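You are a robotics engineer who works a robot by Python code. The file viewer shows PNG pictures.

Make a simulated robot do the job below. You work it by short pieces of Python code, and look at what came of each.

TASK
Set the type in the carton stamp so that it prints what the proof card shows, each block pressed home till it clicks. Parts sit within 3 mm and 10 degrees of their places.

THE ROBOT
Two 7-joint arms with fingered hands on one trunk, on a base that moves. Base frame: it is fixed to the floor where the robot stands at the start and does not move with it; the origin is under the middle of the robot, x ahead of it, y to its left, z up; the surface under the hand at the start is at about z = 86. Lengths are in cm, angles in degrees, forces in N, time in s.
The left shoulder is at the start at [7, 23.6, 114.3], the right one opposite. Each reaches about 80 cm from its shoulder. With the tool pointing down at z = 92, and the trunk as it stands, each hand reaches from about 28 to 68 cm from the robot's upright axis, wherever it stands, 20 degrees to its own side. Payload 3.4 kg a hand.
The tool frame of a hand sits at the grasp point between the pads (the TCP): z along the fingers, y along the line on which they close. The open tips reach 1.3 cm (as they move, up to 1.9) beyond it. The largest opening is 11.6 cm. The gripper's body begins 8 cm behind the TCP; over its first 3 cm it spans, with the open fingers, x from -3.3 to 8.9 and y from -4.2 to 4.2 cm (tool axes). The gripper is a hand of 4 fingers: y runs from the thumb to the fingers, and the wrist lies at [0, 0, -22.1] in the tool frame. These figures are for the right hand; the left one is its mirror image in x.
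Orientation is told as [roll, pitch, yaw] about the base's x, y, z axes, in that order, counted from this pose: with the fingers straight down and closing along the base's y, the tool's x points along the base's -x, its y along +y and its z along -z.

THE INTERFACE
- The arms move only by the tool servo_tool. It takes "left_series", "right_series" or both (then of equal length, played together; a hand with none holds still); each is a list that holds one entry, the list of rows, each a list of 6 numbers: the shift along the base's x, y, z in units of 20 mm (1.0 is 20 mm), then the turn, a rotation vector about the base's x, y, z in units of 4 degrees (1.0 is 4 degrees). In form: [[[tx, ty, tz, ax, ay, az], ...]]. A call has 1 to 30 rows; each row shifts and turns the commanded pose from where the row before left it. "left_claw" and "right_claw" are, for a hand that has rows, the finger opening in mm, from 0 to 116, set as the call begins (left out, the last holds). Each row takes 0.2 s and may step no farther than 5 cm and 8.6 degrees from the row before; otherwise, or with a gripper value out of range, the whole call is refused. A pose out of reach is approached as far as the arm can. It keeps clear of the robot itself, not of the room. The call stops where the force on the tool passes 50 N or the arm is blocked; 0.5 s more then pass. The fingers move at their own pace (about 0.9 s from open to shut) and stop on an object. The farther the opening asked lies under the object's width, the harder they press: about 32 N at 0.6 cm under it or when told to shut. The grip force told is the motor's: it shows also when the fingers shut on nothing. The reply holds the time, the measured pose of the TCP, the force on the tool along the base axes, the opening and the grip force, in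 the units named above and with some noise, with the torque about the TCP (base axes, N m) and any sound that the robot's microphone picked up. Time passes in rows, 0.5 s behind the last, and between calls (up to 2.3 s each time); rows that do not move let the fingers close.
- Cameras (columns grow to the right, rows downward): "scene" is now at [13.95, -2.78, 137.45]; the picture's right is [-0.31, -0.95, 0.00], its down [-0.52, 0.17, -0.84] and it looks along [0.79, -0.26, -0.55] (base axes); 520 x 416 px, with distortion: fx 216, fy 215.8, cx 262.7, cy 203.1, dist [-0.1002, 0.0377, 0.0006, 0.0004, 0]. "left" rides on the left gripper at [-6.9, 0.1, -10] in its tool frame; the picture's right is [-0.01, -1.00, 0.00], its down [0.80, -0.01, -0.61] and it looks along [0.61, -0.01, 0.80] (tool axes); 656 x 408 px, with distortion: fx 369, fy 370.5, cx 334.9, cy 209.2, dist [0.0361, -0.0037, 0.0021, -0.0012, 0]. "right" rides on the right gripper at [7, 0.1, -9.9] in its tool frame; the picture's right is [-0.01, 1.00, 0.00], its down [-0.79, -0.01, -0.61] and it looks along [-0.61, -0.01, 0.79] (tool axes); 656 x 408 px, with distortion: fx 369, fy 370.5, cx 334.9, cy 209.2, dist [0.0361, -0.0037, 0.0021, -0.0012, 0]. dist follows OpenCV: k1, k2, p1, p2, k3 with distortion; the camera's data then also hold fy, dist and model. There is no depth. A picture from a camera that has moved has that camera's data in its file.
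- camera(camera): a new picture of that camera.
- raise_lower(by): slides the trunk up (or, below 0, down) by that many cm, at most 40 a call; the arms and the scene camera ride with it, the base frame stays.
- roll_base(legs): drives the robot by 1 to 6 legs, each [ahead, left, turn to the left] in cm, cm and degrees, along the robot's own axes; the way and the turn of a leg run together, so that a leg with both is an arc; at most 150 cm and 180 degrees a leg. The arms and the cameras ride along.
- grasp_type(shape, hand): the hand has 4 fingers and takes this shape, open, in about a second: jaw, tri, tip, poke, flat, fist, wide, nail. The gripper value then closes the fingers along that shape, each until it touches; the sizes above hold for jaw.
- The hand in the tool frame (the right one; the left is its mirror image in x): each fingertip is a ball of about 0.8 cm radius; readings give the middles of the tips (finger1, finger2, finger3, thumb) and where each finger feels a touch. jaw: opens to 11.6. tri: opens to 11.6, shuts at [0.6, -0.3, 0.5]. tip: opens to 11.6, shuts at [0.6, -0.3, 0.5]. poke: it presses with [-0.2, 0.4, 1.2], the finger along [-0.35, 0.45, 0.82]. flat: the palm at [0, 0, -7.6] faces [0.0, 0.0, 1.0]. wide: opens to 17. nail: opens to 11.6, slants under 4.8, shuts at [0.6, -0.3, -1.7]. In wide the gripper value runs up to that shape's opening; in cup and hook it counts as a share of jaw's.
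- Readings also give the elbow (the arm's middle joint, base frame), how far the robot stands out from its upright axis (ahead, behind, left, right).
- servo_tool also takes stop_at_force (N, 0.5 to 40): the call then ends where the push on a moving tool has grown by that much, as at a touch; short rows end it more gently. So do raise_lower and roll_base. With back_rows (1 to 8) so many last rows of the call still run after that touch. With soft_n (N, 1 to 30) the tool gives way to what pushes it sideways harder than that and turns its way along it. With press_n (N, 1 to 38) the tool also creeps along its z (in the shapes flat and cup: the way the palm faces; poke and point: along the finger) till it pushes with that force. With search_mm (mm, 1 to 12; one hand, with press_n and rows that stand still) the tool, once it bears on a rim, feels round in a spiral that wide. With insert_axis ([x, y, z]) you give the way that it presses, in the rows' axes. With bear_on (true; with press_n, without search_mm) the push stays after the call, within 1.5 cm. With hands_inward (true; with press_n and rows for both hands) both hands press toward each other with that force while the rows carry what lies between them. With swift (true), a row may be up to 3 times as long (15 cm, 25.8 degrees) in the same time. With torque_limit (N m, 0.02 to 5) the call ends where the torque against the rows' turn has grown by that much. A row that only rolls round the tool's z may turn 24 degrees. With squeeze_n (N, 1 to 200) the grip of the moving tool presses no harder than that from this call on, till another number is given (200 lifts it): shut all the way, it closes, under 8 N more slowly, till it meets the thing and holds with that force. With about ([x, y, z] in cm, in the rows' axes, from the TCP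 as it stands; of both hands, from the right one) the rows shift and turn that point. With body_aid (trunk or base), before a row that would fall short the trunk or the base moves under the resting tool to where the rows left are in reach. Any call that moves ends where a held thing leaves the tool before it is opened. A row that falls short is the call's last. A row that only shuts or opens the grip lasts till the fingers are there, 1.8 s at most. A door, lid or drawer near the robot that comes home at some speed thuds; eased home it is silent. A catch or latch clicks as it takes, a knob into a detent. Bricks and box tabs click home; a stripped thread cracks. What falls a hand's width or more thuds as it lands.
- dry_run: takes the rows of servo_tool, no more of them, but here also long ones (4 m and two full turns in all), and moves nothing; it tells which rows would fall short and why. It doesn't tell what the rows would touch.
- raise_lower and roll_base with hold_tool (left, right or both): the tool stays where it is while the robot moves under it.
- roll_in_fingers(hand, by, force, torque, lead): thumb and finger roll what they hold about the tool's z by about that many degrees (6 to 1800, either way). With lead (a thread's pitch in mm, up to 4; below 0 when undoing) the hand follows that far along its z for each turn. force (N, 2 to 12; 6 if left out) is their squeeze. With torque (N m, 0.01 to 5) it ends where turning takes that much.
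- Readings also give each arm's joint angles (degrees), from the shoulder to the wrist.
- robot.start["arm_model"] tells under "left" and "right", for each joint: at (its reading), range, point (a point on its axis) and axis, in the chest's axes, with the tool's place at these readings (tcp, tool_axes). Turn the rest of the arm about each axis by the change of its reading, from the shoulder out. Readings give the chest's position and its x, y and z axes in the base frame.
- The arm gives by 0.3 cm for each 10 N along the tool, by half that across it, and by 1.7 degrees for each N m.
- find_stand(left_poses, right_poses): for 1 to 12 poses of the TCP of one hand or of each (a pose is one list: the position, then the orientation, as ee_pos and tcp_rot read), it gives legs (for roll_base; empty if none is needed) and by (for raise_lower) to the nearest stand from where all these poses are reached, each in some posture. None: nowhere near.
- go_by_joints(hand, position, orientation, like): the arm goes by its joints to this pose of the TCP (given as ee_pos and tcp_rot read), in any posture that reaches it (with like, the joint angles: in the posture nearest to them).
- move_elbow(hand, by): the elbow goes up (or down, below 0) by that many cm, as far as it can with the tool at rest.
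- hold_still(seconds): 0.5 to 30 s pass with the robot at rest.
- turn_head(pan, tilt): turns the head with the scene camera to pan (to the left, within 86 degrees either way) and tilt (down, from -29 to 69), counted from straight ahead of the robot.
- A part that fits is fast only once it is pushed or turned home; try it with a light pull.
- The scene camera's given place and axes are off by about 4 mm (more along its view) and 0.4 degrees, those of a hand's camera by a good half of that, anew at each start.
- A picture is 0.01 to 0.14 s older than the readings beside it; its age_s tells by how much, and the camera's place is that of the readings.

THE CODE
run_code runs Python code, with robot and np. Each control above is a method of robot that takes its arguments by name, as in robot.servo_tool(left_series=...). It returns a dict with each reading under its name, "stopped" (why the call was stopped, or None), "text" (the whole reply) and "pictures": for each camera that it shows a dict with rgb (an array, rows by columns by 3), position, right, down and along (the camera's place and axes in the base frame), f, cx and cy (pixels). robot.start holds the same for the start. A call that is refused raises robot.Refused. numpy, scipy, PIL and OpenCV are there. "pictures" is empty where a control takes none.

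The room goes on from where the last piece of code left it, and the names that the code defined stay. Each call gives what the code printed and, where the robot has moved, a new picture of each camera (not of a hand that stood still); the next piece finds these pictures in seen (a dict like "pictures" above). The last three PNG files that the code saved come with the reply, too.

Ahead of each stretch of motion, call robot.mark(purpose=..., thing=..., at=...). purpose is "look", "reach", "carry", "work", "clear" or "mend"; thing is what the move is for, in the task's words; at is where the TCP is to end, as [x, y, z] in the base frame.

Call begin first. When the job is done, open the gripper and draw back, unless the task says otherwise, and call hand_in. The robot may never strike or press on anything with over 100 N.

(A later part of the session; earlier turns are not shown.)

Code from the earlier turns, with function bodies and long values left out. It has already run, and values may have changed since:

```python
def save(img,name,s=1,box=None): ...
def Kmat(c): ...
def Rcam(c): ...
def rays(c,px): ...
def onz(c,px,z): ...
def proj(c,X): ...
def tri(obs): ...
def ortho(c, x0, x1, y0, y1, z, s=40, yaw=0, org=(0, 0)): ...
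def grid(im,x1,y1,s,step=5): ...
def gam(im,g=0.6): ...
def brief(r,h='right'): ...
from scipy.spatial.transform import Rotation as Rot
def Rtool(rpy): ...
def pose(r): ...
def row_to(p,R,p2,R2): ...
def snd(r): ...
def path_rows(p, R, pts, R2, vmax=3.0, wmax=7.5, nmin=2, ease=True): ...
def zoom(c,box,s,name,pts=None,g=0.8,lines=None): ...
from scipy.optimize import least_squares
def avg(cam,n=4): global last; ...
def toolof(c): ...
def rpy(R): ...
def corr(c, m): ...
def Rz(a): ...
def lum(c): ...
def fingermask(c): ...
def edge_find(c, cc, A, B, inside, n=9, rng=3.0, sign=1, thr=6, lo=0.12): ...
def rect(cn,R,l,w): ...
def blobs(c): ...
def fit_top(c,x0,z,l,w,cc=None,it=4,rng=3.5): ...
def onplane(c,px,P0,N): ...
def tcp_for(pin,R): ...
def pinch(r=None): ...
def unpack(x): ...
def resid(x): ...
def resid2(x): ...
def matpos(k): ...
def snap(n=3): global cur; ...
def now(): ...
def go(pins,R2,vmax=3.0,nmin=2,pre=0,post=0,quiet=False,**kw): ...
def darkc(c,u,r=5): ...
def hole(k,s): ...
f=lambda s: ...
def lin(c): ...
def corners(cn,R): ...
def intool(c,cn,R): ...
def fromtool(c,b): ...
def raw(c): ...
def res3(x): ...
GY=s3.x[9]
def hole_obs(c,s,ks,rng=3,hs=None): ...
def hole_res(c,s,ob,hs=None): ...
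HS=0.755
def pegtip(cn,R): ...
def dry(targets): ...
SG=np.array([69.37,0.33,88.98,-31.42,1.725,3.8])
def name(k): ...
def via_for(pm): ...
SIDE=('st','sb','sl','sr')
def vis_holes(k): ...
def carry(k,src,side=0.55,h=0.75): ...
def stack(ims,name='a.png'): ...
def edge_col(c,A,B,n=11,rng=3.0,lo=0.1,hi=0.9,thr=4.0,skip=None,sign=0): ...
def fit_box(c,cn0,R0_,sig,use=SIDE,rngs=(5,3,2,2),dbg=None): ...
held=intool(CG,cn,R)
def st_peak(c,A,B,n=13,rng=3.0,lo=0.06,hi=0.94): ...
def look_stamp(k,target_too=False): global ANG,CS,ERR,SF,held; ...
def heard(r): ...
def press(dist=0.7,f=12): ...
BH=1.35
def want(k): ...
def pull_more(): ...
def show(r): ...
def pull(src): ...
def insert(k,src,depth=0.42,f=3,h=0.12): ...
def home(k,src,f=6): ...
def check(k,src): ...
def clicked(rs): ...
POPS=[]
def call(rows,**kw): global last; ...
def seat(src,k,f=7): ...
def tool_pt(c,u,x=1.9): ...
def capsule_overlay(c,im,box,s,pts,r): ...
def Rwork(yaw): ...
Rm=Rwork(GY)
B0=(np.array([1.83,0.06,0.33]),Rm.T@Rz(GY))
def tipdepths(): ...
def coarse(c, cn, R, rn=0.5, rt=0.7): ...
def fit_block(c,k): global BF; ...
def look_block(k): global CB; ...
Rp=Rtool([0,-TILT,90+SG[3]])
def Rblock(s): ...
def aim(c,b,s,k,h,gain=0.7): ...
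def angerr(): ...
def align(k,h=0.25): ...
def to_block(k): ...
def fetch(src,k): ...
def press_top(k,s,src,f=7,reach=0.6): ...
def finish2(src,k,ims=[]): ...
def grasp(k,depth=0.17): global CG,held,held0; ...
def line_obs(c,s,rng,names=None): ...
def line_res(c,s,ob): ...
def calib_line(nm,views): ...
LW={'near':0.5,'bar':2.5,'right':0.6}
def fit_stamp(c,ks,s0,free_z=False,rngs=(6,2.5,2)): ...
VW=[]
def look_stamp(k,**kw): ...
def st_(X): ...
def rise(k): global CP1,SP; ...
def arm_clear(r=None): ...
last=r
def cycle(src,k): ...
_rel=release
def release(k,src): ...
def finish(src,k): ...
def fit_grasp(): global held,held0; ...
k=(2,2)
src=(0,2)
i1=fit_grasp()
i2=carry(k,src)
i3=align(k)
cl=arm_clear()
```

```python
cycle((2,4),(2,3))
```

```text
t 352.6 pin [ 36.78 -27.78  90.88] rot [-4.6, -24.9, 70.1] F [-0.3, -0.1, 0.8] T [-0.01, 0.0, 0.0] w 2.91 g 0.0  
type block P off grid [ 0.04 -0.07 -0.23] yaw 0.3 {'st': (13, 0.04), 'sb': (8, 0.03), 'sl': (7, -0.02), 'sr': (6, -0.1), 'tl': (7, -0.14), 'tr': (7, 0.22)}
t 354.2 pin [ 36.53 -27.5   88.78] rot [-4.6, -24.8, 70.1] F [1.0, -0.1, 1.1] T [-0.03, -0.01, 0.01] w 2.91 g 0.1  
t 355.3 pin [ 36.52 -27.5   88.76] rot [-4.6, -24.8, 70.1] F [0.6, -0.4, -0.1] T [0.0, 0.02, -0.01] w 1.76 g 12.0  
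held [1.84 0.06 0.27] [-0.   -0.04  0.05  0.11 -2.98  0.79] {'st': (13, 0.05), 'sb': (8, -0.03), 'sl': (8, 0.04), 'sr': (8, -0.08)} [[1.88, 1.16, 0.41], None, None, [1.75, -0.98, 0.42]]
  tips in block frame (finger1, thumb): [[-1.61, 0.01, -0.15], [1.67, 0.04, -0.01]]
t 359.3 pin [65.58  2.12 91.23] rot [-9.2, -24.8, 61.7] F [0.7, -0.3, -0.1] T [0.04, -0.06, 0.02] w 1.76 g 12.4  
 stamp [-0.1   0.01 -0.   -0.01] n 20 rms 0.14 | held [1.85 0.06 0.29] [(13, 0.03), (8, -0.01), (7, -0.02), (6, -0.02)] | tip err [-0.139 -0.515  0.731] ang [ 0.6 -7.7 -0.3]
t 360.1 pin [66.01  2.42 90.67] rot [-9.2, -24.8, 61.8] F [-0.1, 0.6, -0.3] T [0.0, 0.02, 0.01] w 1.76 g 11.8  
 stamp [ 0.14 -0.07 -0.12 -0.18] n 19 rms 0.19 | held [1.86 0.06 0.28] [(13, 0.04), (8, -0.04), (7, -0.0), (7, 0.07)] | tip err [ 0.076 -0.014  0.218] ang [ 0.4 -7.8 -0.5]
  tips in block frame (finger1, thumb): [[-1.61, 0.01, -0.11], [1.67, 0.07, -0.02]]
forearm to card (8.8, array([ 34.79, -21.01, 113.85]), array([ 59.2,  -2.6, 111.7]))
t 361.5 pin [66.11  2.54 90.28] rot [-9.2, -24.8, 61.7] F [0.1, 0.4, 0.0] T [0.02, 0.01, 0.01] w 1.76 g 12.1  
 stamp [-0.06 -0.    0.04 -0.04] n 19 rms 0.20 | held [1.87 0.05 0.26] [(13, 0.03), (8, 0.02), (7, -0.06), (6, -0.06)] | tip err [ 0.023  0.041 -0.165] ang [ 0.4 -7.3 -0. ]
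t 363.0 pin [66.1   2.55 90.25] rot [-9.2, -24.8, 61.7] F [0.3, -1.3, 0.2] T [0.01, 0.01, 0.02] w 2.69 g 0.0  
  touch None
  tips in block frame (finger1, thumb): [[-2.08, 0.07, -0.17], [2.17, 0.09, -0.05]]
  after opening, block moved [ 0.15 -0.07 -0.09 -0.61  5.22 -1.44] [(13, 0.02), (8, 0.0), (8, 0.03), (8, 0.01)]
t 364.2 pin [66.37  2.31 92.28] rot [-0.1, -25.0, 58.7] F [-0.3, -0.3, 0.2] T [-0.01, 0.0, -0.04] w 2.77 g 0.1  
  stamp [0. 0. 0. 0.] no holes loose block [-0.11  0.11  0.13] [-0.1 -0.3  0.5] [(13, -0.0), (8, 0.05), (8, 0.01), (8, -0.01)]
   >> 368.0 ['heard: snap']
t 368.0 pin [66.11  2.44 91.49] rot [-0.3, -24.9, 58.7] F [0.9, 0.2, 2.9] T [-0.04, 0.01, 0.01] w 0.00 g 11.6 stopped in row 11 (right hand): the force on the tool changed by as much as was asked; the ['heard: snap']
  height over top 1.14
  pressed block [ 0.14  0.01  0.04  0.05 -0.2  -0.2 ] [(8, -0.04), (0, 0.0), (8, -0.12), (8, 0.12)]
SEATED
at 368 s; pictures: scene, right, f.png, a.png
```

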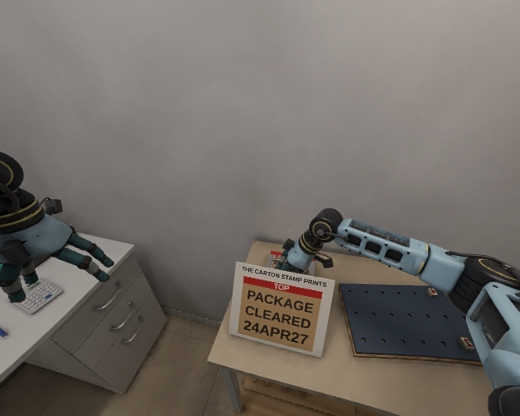

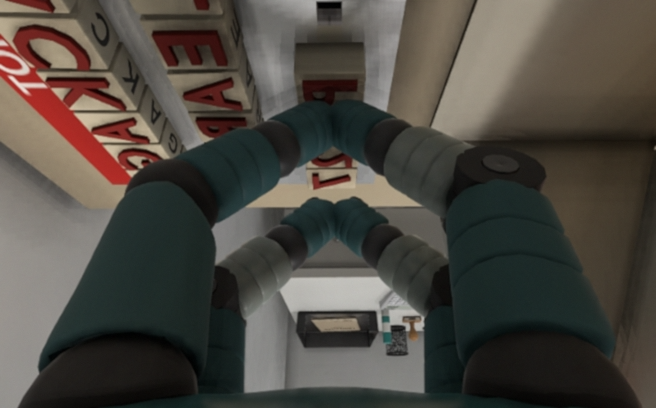

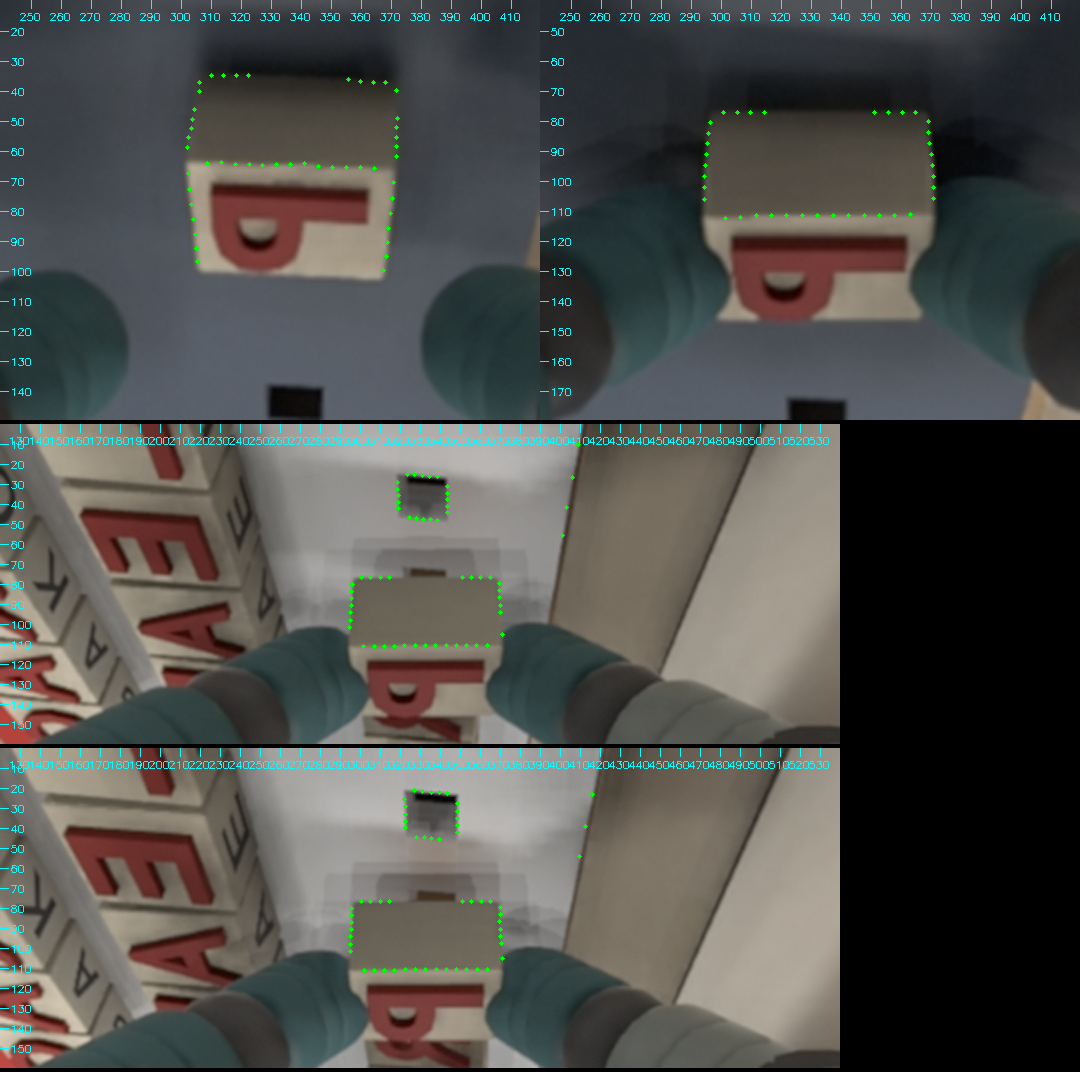

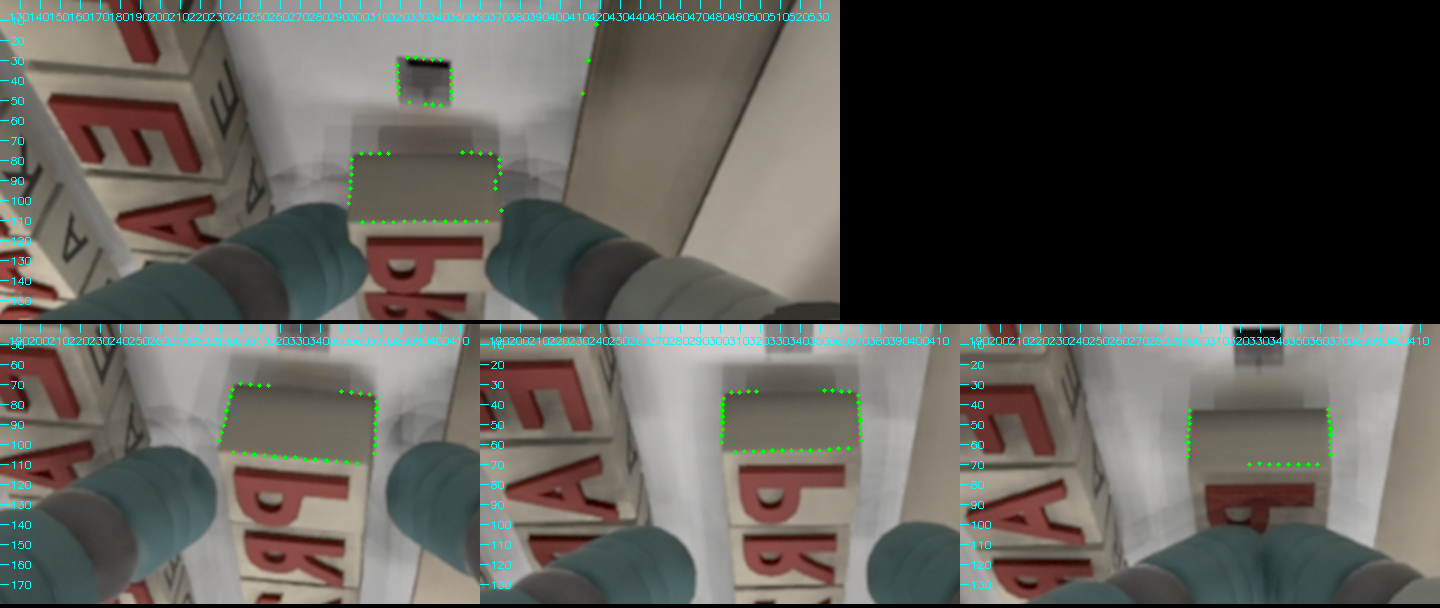

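```python
g=matpos((0,6)); t_=dry([(pinch()+[0,0,3],Rp),(via_for(g),Rm),(g+[0,0,5.5],Rm),(g+[0,0,-0.2],Rm),(g+[0,0,5.5],Rm)]); print(t_)
if t_.startswith('every row is in reach'): cycle((0,6),(2,4))
```

```text
every row is in reach
right fingertips at the last pose, as now bent (base frame): [[45.2, -42.0, 94.4], [46.3, -38.8, 96.0], [47.4, -39.2, 96.1], [46.2, -42.3, 94.5]]
t 373.9 pin [ 45.72 -42.18  90.92] rot [-4.6, -24.6, 69.4] F [0.6, 0.9, -0.6] T [0.01, 0.0, -0.03] w 2.87 g 0.1  
type block A off grid [ 0.13  0.01 -0.03] yaw 0.3 {'st': (13, -0.08), 'sb': (8, 0.15), 'sl': (8, -0.12), 'sr': (8, -0.02), 'tl': (7, -0.01), 'tr': (7, 0.13)}
t 375.1 pin [ 45.81 -41.78  88.85] rot [-4.6, -24.7, 69.4] F [-0.5, 0.0, 1.9] T [0.01, 0.1, -0.05] w 2.86 g 0.0  
t 376.0 pin [ 45.86 -41.91  88.77] rot [-4.4, -24.5, 69.3] F [-1.8, 0.5, 2.8] T [-0.01, 0.08, -0.02] w 1.58 g 11.9  
held [1.92 0.03 0.25] [ 0.03 -0.11  0.04 -0.39 -2.88  0.8 ] {'st': (13, -0.17), 'sb': (8, 0.14), 'sl': (8, -0.0), 'sr': (8, -0.03)} [[1.97, 1.28, 0.57], None, None, [1.83, -1.07, 0.49]]
  tips in block frame (finger1, thumb): [[-1.65, 0.18, -0.14], [1.59, 0.12, -0.05]]
t 381.1 pin [65.1   0.64 91.13] rot [-9.4, -24.7, 61.7] F [-0.5, -0.4, 0.1] T [-0.01, 0.0, 0.0] w 1.47 g 5.5  
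 stamp [-0.02  0.15  0.03 -0.06] n 20 rms 0.16 | held [ 1.95 -0.03  0.28] [(13, 0.02), (8, -0.04), (8, 0.0), (8, -0.03)] | tip err [ 0.303 -0.567  0.607] ang [ 0.2 -7.1  0.2]
t 382.1 pin [65.17  1.26 90.66] rot [-9.4, -24.7, 61.7] F [-0.3, 0.6, -0.2] T [0.0, 0.04, 0.02] w 1.47 g 5.8  
 stamp [ 0.04  0.13  0.08 -0.04] n 17 rms 0.15 | held [ 1.96 -0.03  0.26] [(13, 0.02), (8, -0.04), (8, 0.01), (8, -0.04)] | tip err [-0.046  0.05   0.211] ang [ 0.2 -7.1  0.3]
  tips in block frame (finger1, thumb): [[-1.61, 0.18, -0.15], [1.7, 0.23, -0.13]]
forearm to card (8.8, array([ 33.24, -22.02, 113.75]), array([ 58.3,  -3.7, 111.7]))
t 383.8 pin [65.28  1.16 90.32] rot [-9.4, -24.7, 61.8] F [1.0, -0.7, 0.1] T [-0.01, 0.03, 0.0] w 1.47 g 5.2  
 stamp [0.01 0.03 0.01 0.01] n 20 rms 0.20 | held [ 1.96 -0.06  0.28] [(13, -0.03), (8, 0.04), (8, 0.06), (8, 0.0)] | tip err [ 0.042  0.012 -0.175] ang [-0.  -6.9  0.3]
t 385.2 pin [65.28  1.19 90.3 ] rot [-9.4, -24.7, 61.7] F [-0.6, -0.6, 0.1] T [0.01, -0.02, -0.03] w 2.74 g 0.0  
  touch None
  tips in block frame (finger1, thumb): [[-2.1, 0.16, -0.21], [2.02, 0.2, -0.01]]
  after opening, block moved [ 0.1  -0.09 -0.07 -0.06  2.06 -1.96] [(13, 0.01), (8, -0.01), (8, 0.21), (8, -0.08)]
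t 386.4 pin [65.2   0.88 92.12] rot [0.2, -25.2, 58.1] F [-0.2, -0.8, -0.2] T [0.0, -0.01, -0.01] w 2.77 g 0.0  
  stamp [0. 0. 0. 0.] no holes loose block [ 0.06 -0.02  0.2 ] [-0.4 -0.5  2.2] [(13, -0.03), (8, 0.03), (8, 0.07), (8, -0.07)]
   >> 389.8 ['heard: snap']
t 389.8 pin [65.17  0.89 91.59] rot [0.2, -25.1, 58.0] F [-0.3, 0.2, 3.0] T [0.0, 0.03, -0.01] w 0.01 g 11.5 stopped in row 10 (right hand): the force on the tool changed by as much as was asked; the ['heard: snap']
  height over top 1.24
  pressed block [ 0.03  0.    0.03  0.58 -0.4   0.98] [(7, 0.98), (8, -0.2), (8, -0.01), (8, -0.09)]
SEATED
at 390 s; pictures: scene, right, f.png, a.png
```

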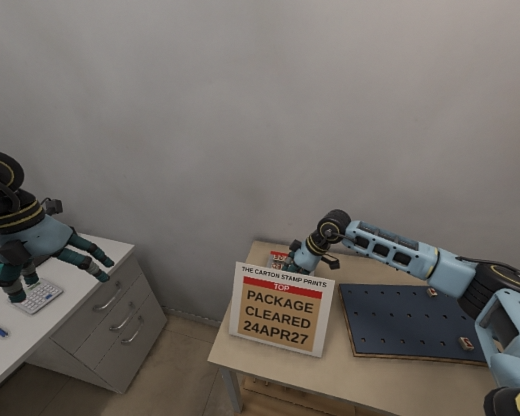

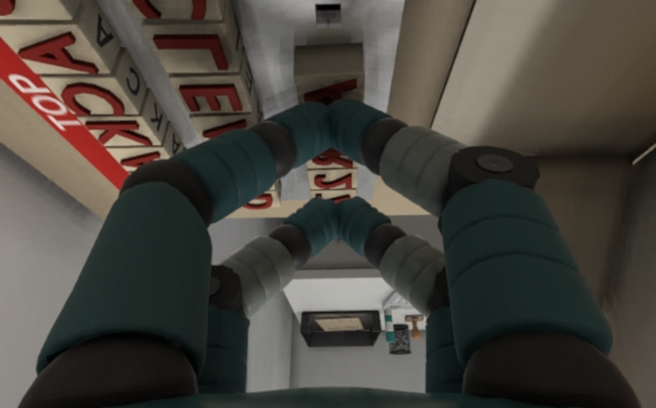

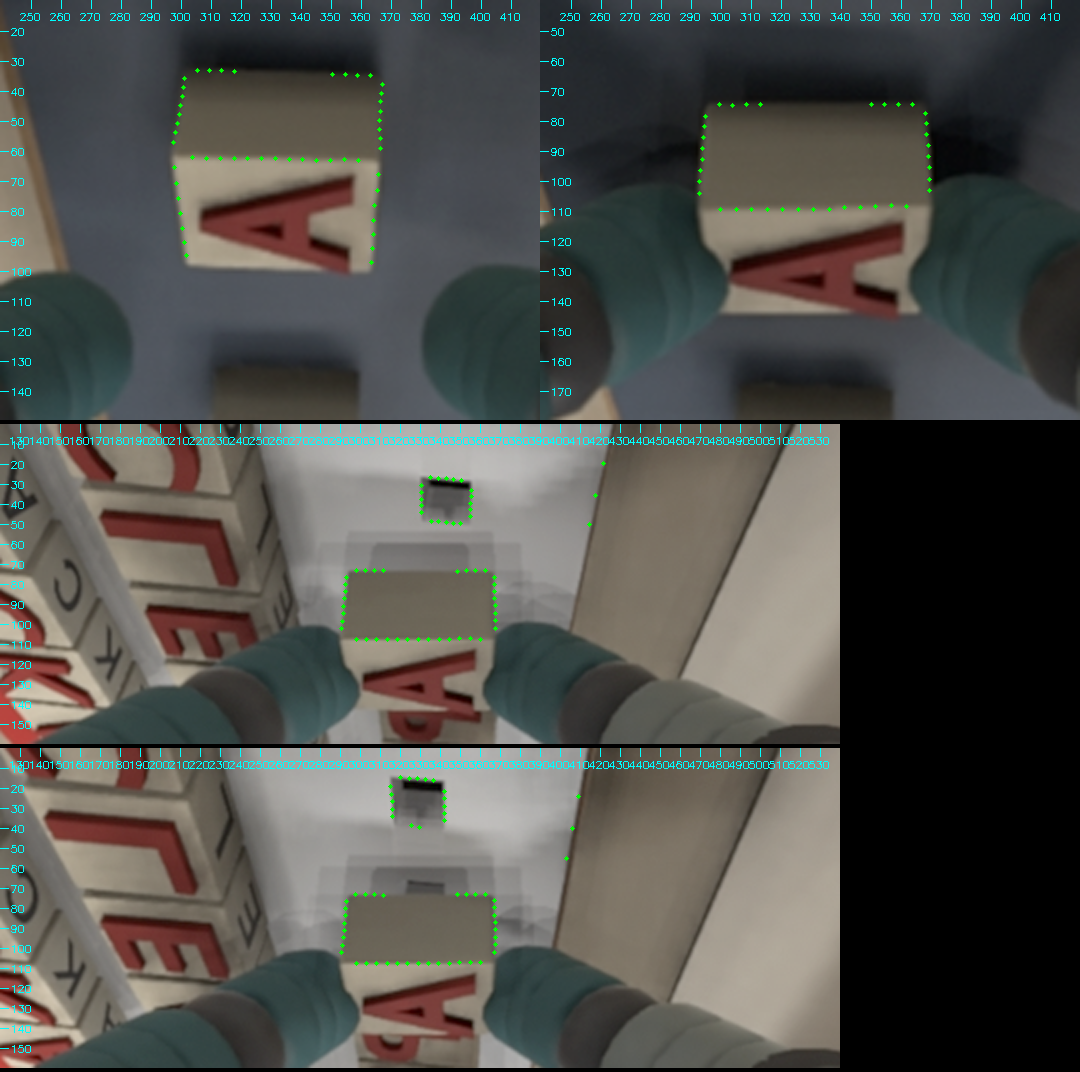

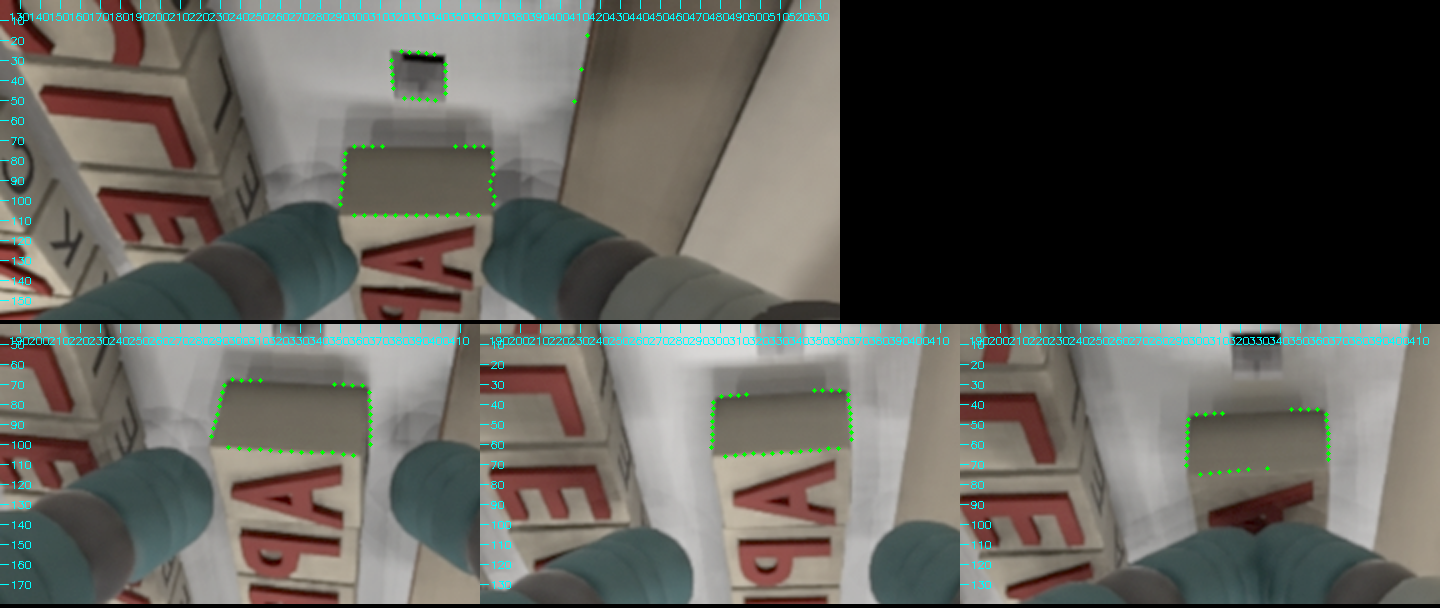

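```python
cycle((0,5),(2,5))
```

```text
t 395.1 pin [ 47.68 -37.51  90.79] rot [-4.9, -24.9, 70.2] F [0.7, 0.1, -0.7] T [-0.02, 0.01, -0.01] w 3.12 g 0.1  
type block 4 off grid [ 0.12  0.09 -0.05] yaw 0.7 {'st': (13, -0.07), 'sb': (8, 0.14), 'sl': (8, -0.02), 'sr': (7, 0.06), 'tl': (7, -0.04), 'tr': (7, 0.02)}
t 396.4 pin [ 47.84 -37.5   88.85] rot [-4.9, -24.9, 70.2] F [0.0, 0.5, 1.2] T [0.0, 0.04, 0.04] w 3.12 g 0.2  
t 397.7 pin [ 47.85 -37.52  88.81] rot [-4.9, -24.9, 70.2] F [-0.6, 0.5, 0.1] T [0.03, 0.02, 0.0] w 1.85 g 12.1  
held [ 1.97 -0.01  0.28] [ 0.07 -0.15 -0.    0.38 -1.31 -0.02] {'st': (13, 0.07), 'sb': (8, -0.1), 'sl': (8, 0.05), 'sr': (8, -0.03)} [[1.98, 1.12, 0.4], None, None, [1.82, -1.15, 0.28]]
  tips in block frame (finger1, thumb): [[-1.61, 0.11, -0.22], [1.57, 0.12, 0.01]]
t 401.4 pin [63.87 -0.85 91.47] rot [-11.1, -24.2, 63.5] F [0.6, -0.2, -0.8] T [-0.02, -0.02, -0.01] w 1.87 g 12.5  
 stamp [-0.04  0.04 -0.12  0.03] n 20 rms 0.09 | held [ 1.99 -0.01  0.28] [(13, 0.02), (8, -0.01), (8, 0.01), (8, 0.02)] | tip err [-0.043 -0.562  0.91 ] ang [ 0.2 -7.8  0.4]
t 403.3 pin [64.35 -0.32 90.72] rot [-11.1, -24.2, 63.5] F [-0.1, -0.7, 0.5] T [0.02, -0.02, -0.02] w 1.87 g 12.6  
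 stamp [-0.02  0.12 -0.01 -0.02] n 20 rms 0.11 | held [ 1.99 -0.01  0.27] [(13, 0.01), (8, -0.0), (8, 0.04), (8, -0.06)] | tip err [0.036 0.028 0.25 ] ang [ 0.3 -8.   0.4]
  tips in block frame (finger1, thumb): [[-1.62, 0.13, -0.18], [1.56, 0.14, -0.01]]
forearm to card (8.8, array([ 31.74, -22.09, 113.66]), array([ 57.2,  -5. , 111.7]))
t 405.0 pin [64.1  -0.31 90.28] rot [-11.2, -24.2, 63.5] F [1.3, 1.1, -0.9] T [-0.01, 0.0, 0.05] w 1.87 g 11.9  
 stamp [ 0.09  0.04 -0.02  0.04] n 20 rms 0.08 | held [ 1.98 -0.03  0.29] [(13, 0.04), (8, -0.08), (8, 0.08), (7, -0.07)] | tip err [ 0.064  0.011 -0.298] ang [ 0.6 -8.5 -0.1]
t 406.5 pin [64.12 -0.3  90.27] rot [-11.1, -24.2, 63.5] F [0.1, -0.8, 1.6] T [-0.02, 0.0, 0.04] w 2.46 g 0.0  
  touch [[2.2, 2.18, 1.3], None, None, None]
  tips in block frame (finger1, thumb): [[-2.06, 0.07, -0.09], [1.97, 0.18, -0.01]]
  after opening, block moved [ 0.07  0.01 -0.01 -0.47  3.31  1.08] [(13, 0.02), (8, 0.03), (8, -0.01), (8, 0.01)]
t 408.0 pin [64.16 -0.44 92.31] rot [0.0, -25.1, 58.3] F [0.7, 0.1, -0.3] T [0.02, -0.02, -0.01] w 2.78 g 0.1  
  stamp [0. 0. 0. 0.] no holes loose block [0.02 0.21 0.11] [-0.4 -0.3  0.8] [(13, 0.01), (8, 0.01), (8, 0.0), (8, -0.01)]
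   >> 411.4 ['heard: snap']
t 411.4 pin [64.45 -0.49 91.58] rot [0.1, -25.1, 58.3] F [-2.1, 0.6, 2.1] T [-0.03, 0.04, -0.02] w 0.00 g 11.7 stopped in row 10 (right hand): the force on the tool changed by as much as was asked; the ['heard: snap']
  height over top 1.23
  pressed block [ 0.02 -0.02 -0.18  0.3  -0.87  0.67] [(12, 0.31), (8, -0.12), (8, 0.29), (8, -0.99)]
SEATED
at 411 s; pictures: scene, right, f.png, a.png
```

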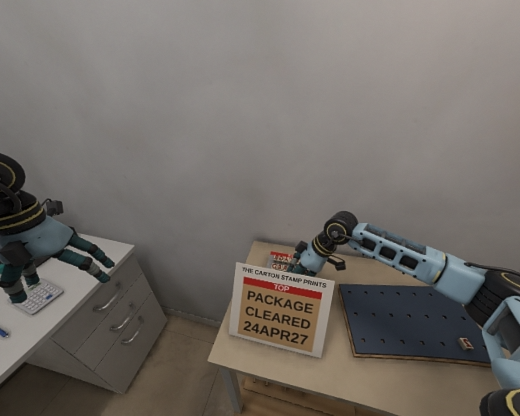

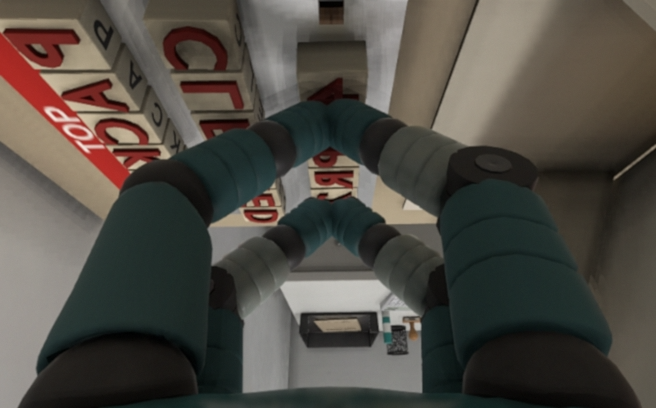

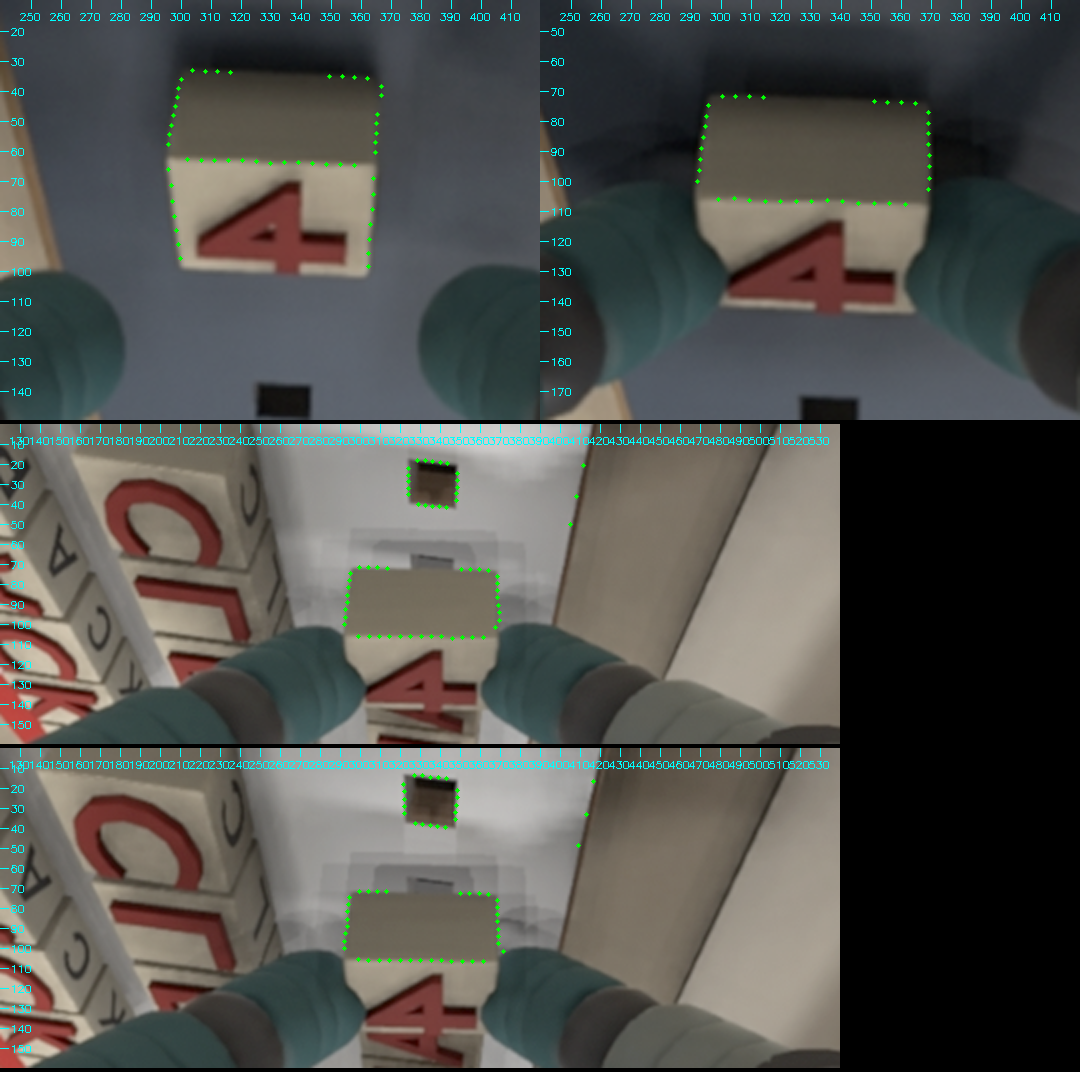

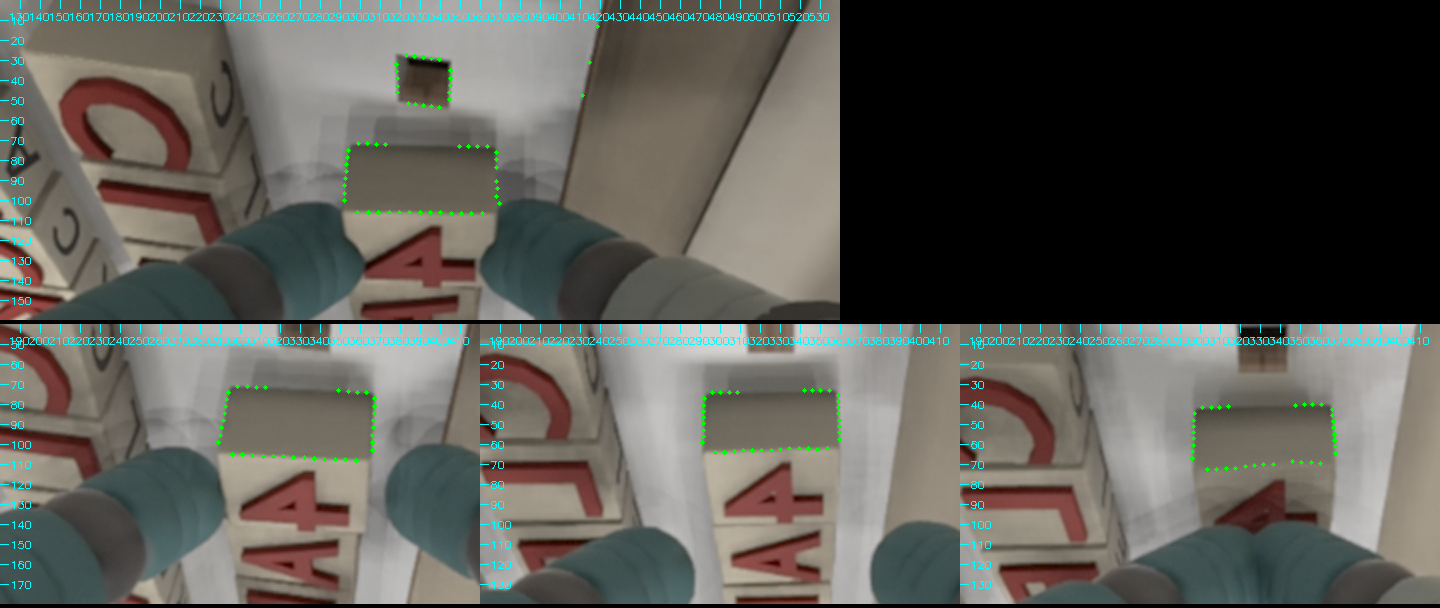

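```python
def block_obs(c,s,rng,ks=((1,6),(0,6))):
    ob=[]; Rr=Rz(s[3])
    for kk in ks:
        cn=hole(kk,s)+[0,0,BH]; Q=corners(cn,Rr); Ql=(Q-s[:3])@Rr
        for nm,(i,j) in {'st':(1,2),'sb':(5,6),'sl':(1,5),'nb':(6,7)}.items():
            for s_,u,nn in edge_col(c,Q[i],Q[j],7,rng,.12,.88,sign=nm=='st',thr=5):
                if u[1]<100: ob.append((Ql[i]+s_*(Ql[j]-Ql[i]),u,nn,'blk'))
    return ob
LW['blk']=1.0
_fs=fit_stamp
def fit_stamp(c,ks,s0,free_z=False,rngs=(6,2.5,2)):
    if len(ks): return _fs(c,ks,s0,free_z,rngs)
    s=s0.copy()
    for rng in (7,4,2.5,2):
        lo=line_obs(c,s,rng)+block_obs(c,s,rng); w=np.array([LW[o[3]] for o in lo])
        if len(lo)<12: return None
        q=least_squares(lambda y:np.r_[line_res(c,np.r_[y,s0[4:]],lo)/w,(y-s0[:4])/np.array([.2,.2,.1,.25])],s[:4],loss='soft_l1'); s=np.r_[q.x,s0[4:]]
    e=line_res(c,s,lo); print('   marks',{nm:(sum(o[3]==nm for o in lo),round(float(np.median([v for v,o in zip(e,lo) if o[3]==nm] or [0])),2)) for nm in LW})
    return s,[np.zeros(len(lo)),0,0,np.array([o[1] for o in lo])],np.median(abs(e))
for c_,s_,k_ in VW[-3:]+VW[:3]:
    o=fit_stamp(c_,[],SG); print(k_,None if o is None else (np.r_[Rz(SG[3]).T@(o[0]-s_)[:3],(o[0]-s_)[3]].round(3),round(o[2],2)))
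def look_stamp(k,target_too=False):
    global CS,SF,held,ERR,ANG
    c=CS=snap(); s,ob,e=fit_stamp(c,[],SG); SF=s; d=[]
    cn,R,x,info=fit_box(c,*fromtool(c,held0),[.1,.07,.07,0.7,1.5,2],use=SIDE,dbg=d); held=intool(c,cn,R)
    ERR=Rz(s[3]).T@(pegtip(cn,R)-hole(k,s)); ANG=Rot.from_matrix(Rz(s[3]).T@R).as_rotvec(degrees=True)
    print(' stamp',(s[:4]-SG[:4]).round(2),'med %.2f'%e,'| held',held[0].round(2),[v for v in info.values()],'| tip err',ERR.round(3),'ang',ANG.round(1))
    return zoom(c,(120,0,540,160),3,None,pts=np.vstack([ob[3],d[0][0],proj(c,rect(hole(k,s),Rz(s[3]),HS,HS))[[1,2]]]),g=0.7)
k=(2,6); src=(2,5)
i0=to_block(src); i1=grasp(src,0.15); i2=carry(k,src); stack([np.hstack([i0,i1]),i2],'f.png'); print(arm_clear())
```

```text
marks {'near': (3, -0.03), 'bar': (10, 0.22), 'right': (0, 0.0), 'blk': (19, -0.09)}
(2, 5) (array([ 0.01 , -0.001,  0.03 , -0.063]), np.float64(0.25))
   marks {'near': (3, 0.02), 'bar': (8, 0.21), 'right': (0, 0.0), 'blk': (15, -0.06)}
(2, 5) (array([ 0.012, -0.019,  0.045, -0.073]), np.float64(0.24))
   marks {'near': (3, 0.05), 'bar': (5, -0.32), 'right': (0, 0.0), 'blk': (27, -0.13)}
(2, 5) (array([ 0.009,  0.013,  0.019, -0.032]), np.float64(0.29))
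   marks {'near': (5, -0.01), 'bar': (9, -0.01), 'right': (9, -0.09), 'blk': (35, -0.23)}
(1, 6) (array([-0.008,  0.01 ,  0.008,  0.124]), np.float64(0.25))
   marks {'near': (7, 0.15), 'bar': (10, 0.08), 'right': (2, -0.05), 'blk': (41, -0.28)}
(1, 6) (array([-0.011,  0.011,  0.016,  0.236]), np.float64(0.35))
   marks {'near': (5, -0.06), 'bar': (9, -0.1), 'right': (15, -0.14), 'blk': (31, -0.33)}
(1, 6) (array([ 0.009, -0.004,  0.004, -0.091]), np.float64(0.28))
t 416.5 pin [ 34.83 -32.15  90.85] rot [-4.7, -25.0, 69.9] F [-0.7, 0.0, 0.1] T [0.01, 0.02, -0.01] w 2.86 g 0.1  
type block 2 off grid [ 0.06 -0.1   0.03] yaw 0.1 {'st': (13, -0.05), 'sb': (8, 0.06), 'sl': (7, 0.11), 'sr': (8, -0.44), 'tl': (7, -0.12), 'tr': (7, 0.25)}
t 417.7 pin [ 34.88 -32.27  88.89] rot [-4.8, -25.1, 69.9] F [-0.4, 0.5, 1.2] T [0.02, 0.06, -0.03] w 2.86 g 0.0  
t 418.7 pin [ 34.75 -32.15  88.87] rot [-4.8, -25.1, 69.9] F [-0.1, -0.1, -0.3] T [0.02, -0.03, 0.02] w 1.86 g 5.3  
held [1.8  0.03 0.34] [ 0.03  0.03  0.01 -0.05 -1.79  0.6 ] {'st': (13, 0.02), 'sb': (8, 0.01), 'sl': (8, 0.01), 'sr': (8, 0.0)} [[1.87, 1.11, 0.43], None, None, [1.79, -1.03, 0.31]]
  tips in block frame (finger1, thumb): [[-1.59, 0.02, -0.15], [1.69, 0.0, 0.03]]
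t 422.5 pin [63.01 -2.4  91.04] rot [-10.8, -24.3, 62.4] F [0.0, 0.5, -0.4] T [0.02, 0.01, -0.02] w 1.81 g 5.2  
   marks {'near': (1, -0.09), 'bar': (11, 0.05), 'right': (9, -0.12), 'blk': (56, -0.16)}
 stamp [0.11 0.04 0.07 0.12] med 0.24 | held [ 1.84 -0.01  0.34] [(13, 0.01), (8, 0.08), (7, 0.04), (8, -0.02)] | tip err [ 0.058 -0.691  0.609] ang [-0.8 -6.9  1.8]
(9.5, array([ 29.82, -23.11, 114.11]), array([ 55.8,  -7. , 112.1]))
at 423 s; pictures: scene, right, a.png, f.png
```

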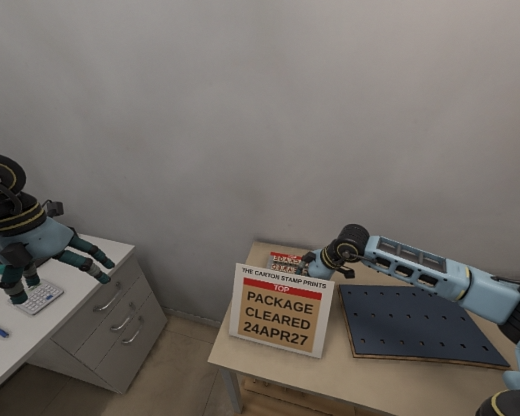

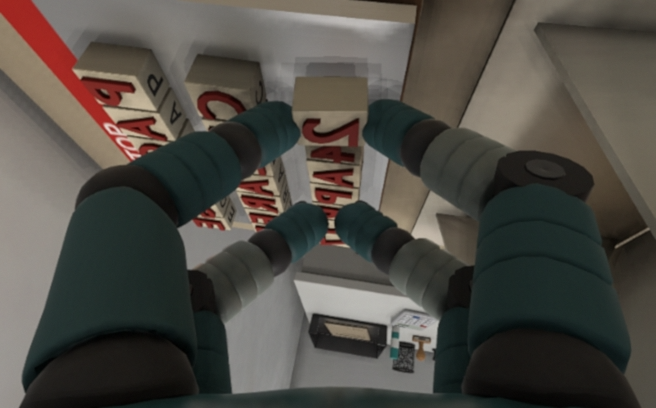

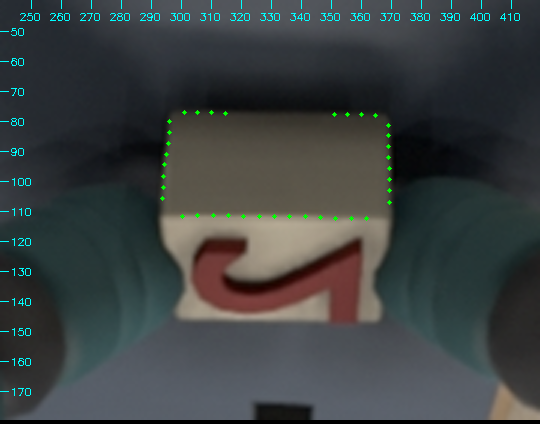

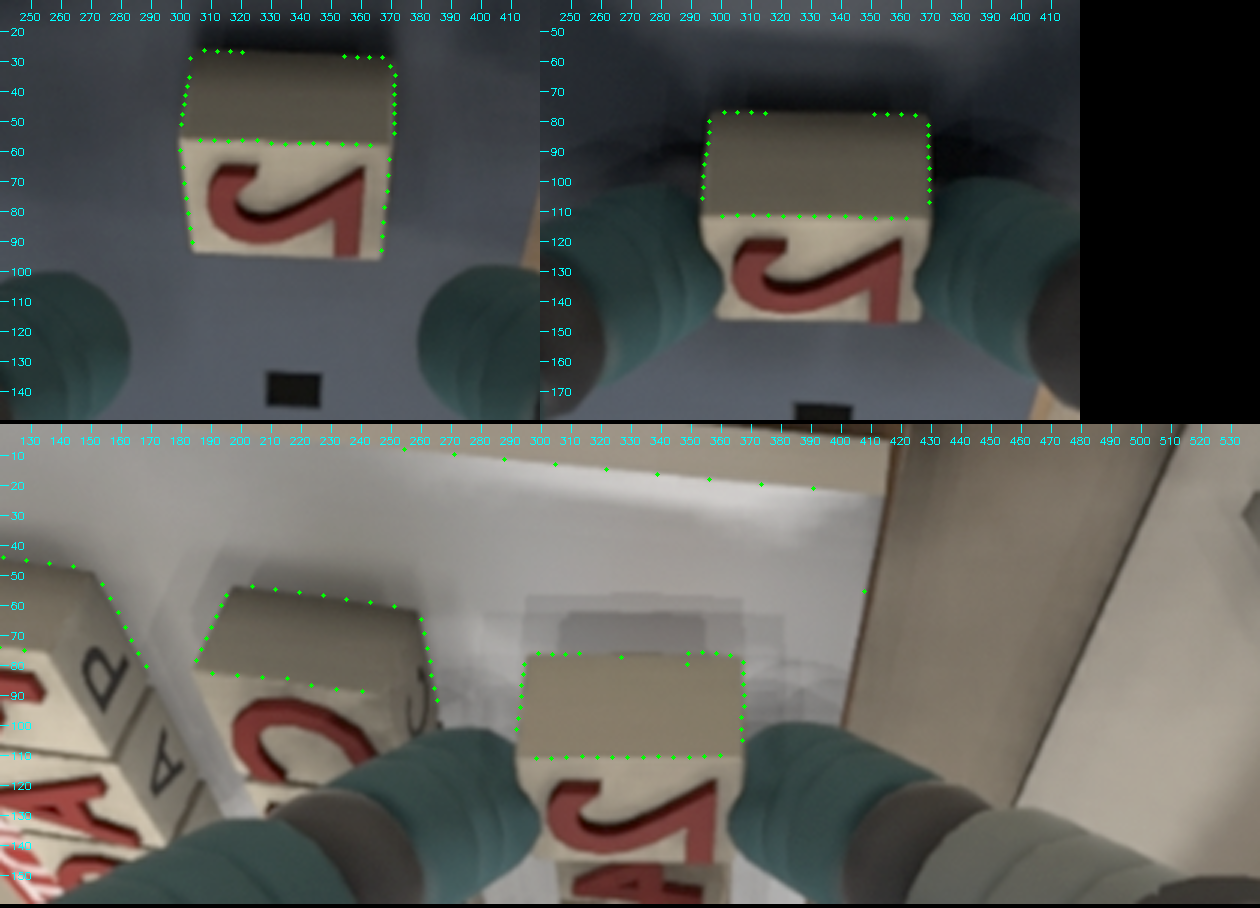

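```python
i3=align(k); stack([i3],'f.png')
if np.abs(ERR[:2]).max()<0.25 and 0.05<ERR[2]<0.5 and np.abs(angerr()).max()<3 and not POPS: finish(src,k)
```

```text
t 423.4 pin [63.38 -1.68 90.83] rot [-11.1, -25.5, 61.1] F [-0.3, -1.0, 0.2] T [0.0, -0.03, 0.01] w 1.81 g 5.7  
   marks {'near': (2, 0.05), 'bar': (9, -0.17), 'right': (0, 0.0), 'blk': (56, -0.1)}
 stamp [-0.02  0.06  0.03 -0.11] med 0.21 | held [ 1.85 -0.01  0.3 ] [(13, -0.09), (8, 0.28), (7, -0.0), (8, -0.03)] | tip err [0.085 0.06  0.341] ang [-0.4 -8.  -0.6]
t 425.4 pin [63.25 -1.65 90.43] rot [-11.1, -25.5, 61.1] F [0.3, 0.2, -0.2] T [0.0, 0.01, 0.05] w 1.78 g 8.0 stopped in row 6 (right hand): the force on the tool changed by as much as was asked; the  
   marks {'near': (1, -0.05), 'bar': (7, -0.06), 'right': (2, -0.36), 'blk': (56, -0.08)}
 stamp [-0.09  0.03 -0.03  0.19] med 0.26 | held [ 1.84 -0.03  0.26] [(13, -0.14), (8, 0.25), (8, -0.0), (8, -0.03)] | tip err [-0.02   0.032 -0.024] ang [-1.1 -8.7 -1.4]
on the rim: again
t 427.0 pin [63.33 -1.87 90.39] rot [-11.1, -25.5, 61.1] F [0.5, -1.1, 0.6] T [-0.01, -0.04, 0.01] w 1.72 g 5.2  
   marks {'near': (1, -0.04), 'bar': (7, -0.16), 'right': (5, -0.11), 'blk': (56, -0.07)}
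 stamp [ 0.08 -0.05  0.08  0.13] med 0.21 | held [ 1.84 -0.01  0.29] [(13, -0.21), (8, 0.51), (8, -0.09), (7, 0.17)] | tip err [ 0.034  0.055 -0.231] ang [-1.2 -8.3 -0.9]
t 428.5 pin [63.32 -1.83 90.38] rot [-11.1, -25.5, 61.1] F [-0.1, 0.2, -0.1] T [0.01, -0.01, 0.0] w 2.63 g 0.1  
  touch None
  tips in block frame (finger1, thumb): [[-2.03, -0.02, -0.16], [2.17, -0.03, -0.09]]
  after opening, block moved [ 0.17 -0.15 -0.1   0.61  3.75 -3.37] [(13, -0.03), (8, -0.02), (8, 0.45), (8, -0.17)]
t 429.8 pin [63.25 -1.83 92.27] rot [0.2, -25.0, 58.6] F [-0.5, 0.1, 0.2] T [0.02, 0.05, -0.02] w 2.69 g 0.0  
   marks {'near': (4, 0.01), 'bar': (5, -0.06), 'right': (0, 0.0), 'blk': (56, -0.15)}
  stamp [ 0.08  0.08 -0.11 -0.05] holes seen loose block [-0.04  0.01  0.1 ] [-0.7 -0.4  0.2] [(13, -0.03), (8, 0.04), (8, -0.0), (8, 0.05)]
   >> 433.1 ['heard: snap']
t 433.1 pin [63.5  -2.08 91.59] rot [0.2, -24.9, 58.7] F [0.2, 0.2, 1.7] T [-0.04, 0.02, -0.03] w 0.01 g 9.4 stopped in row 10 (right hand): the force on the tool changed by as much as was asked; the ['heard: snap']
  height over top 1.34
   marks {'near': (3, -0.01), 'bar': (4, -0.3), 'right': (0, 0.0), 'blk': (56, -0.14)}
  pressed block [-0.02 -0.   -0.09  0.88 -0.39  0.59] [(12, 0.2), (8, -1.05), (8, 0.09), (8, -0.15)]
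SEATED
at 433 s; pictures: scene, right, f.png, a.png
```

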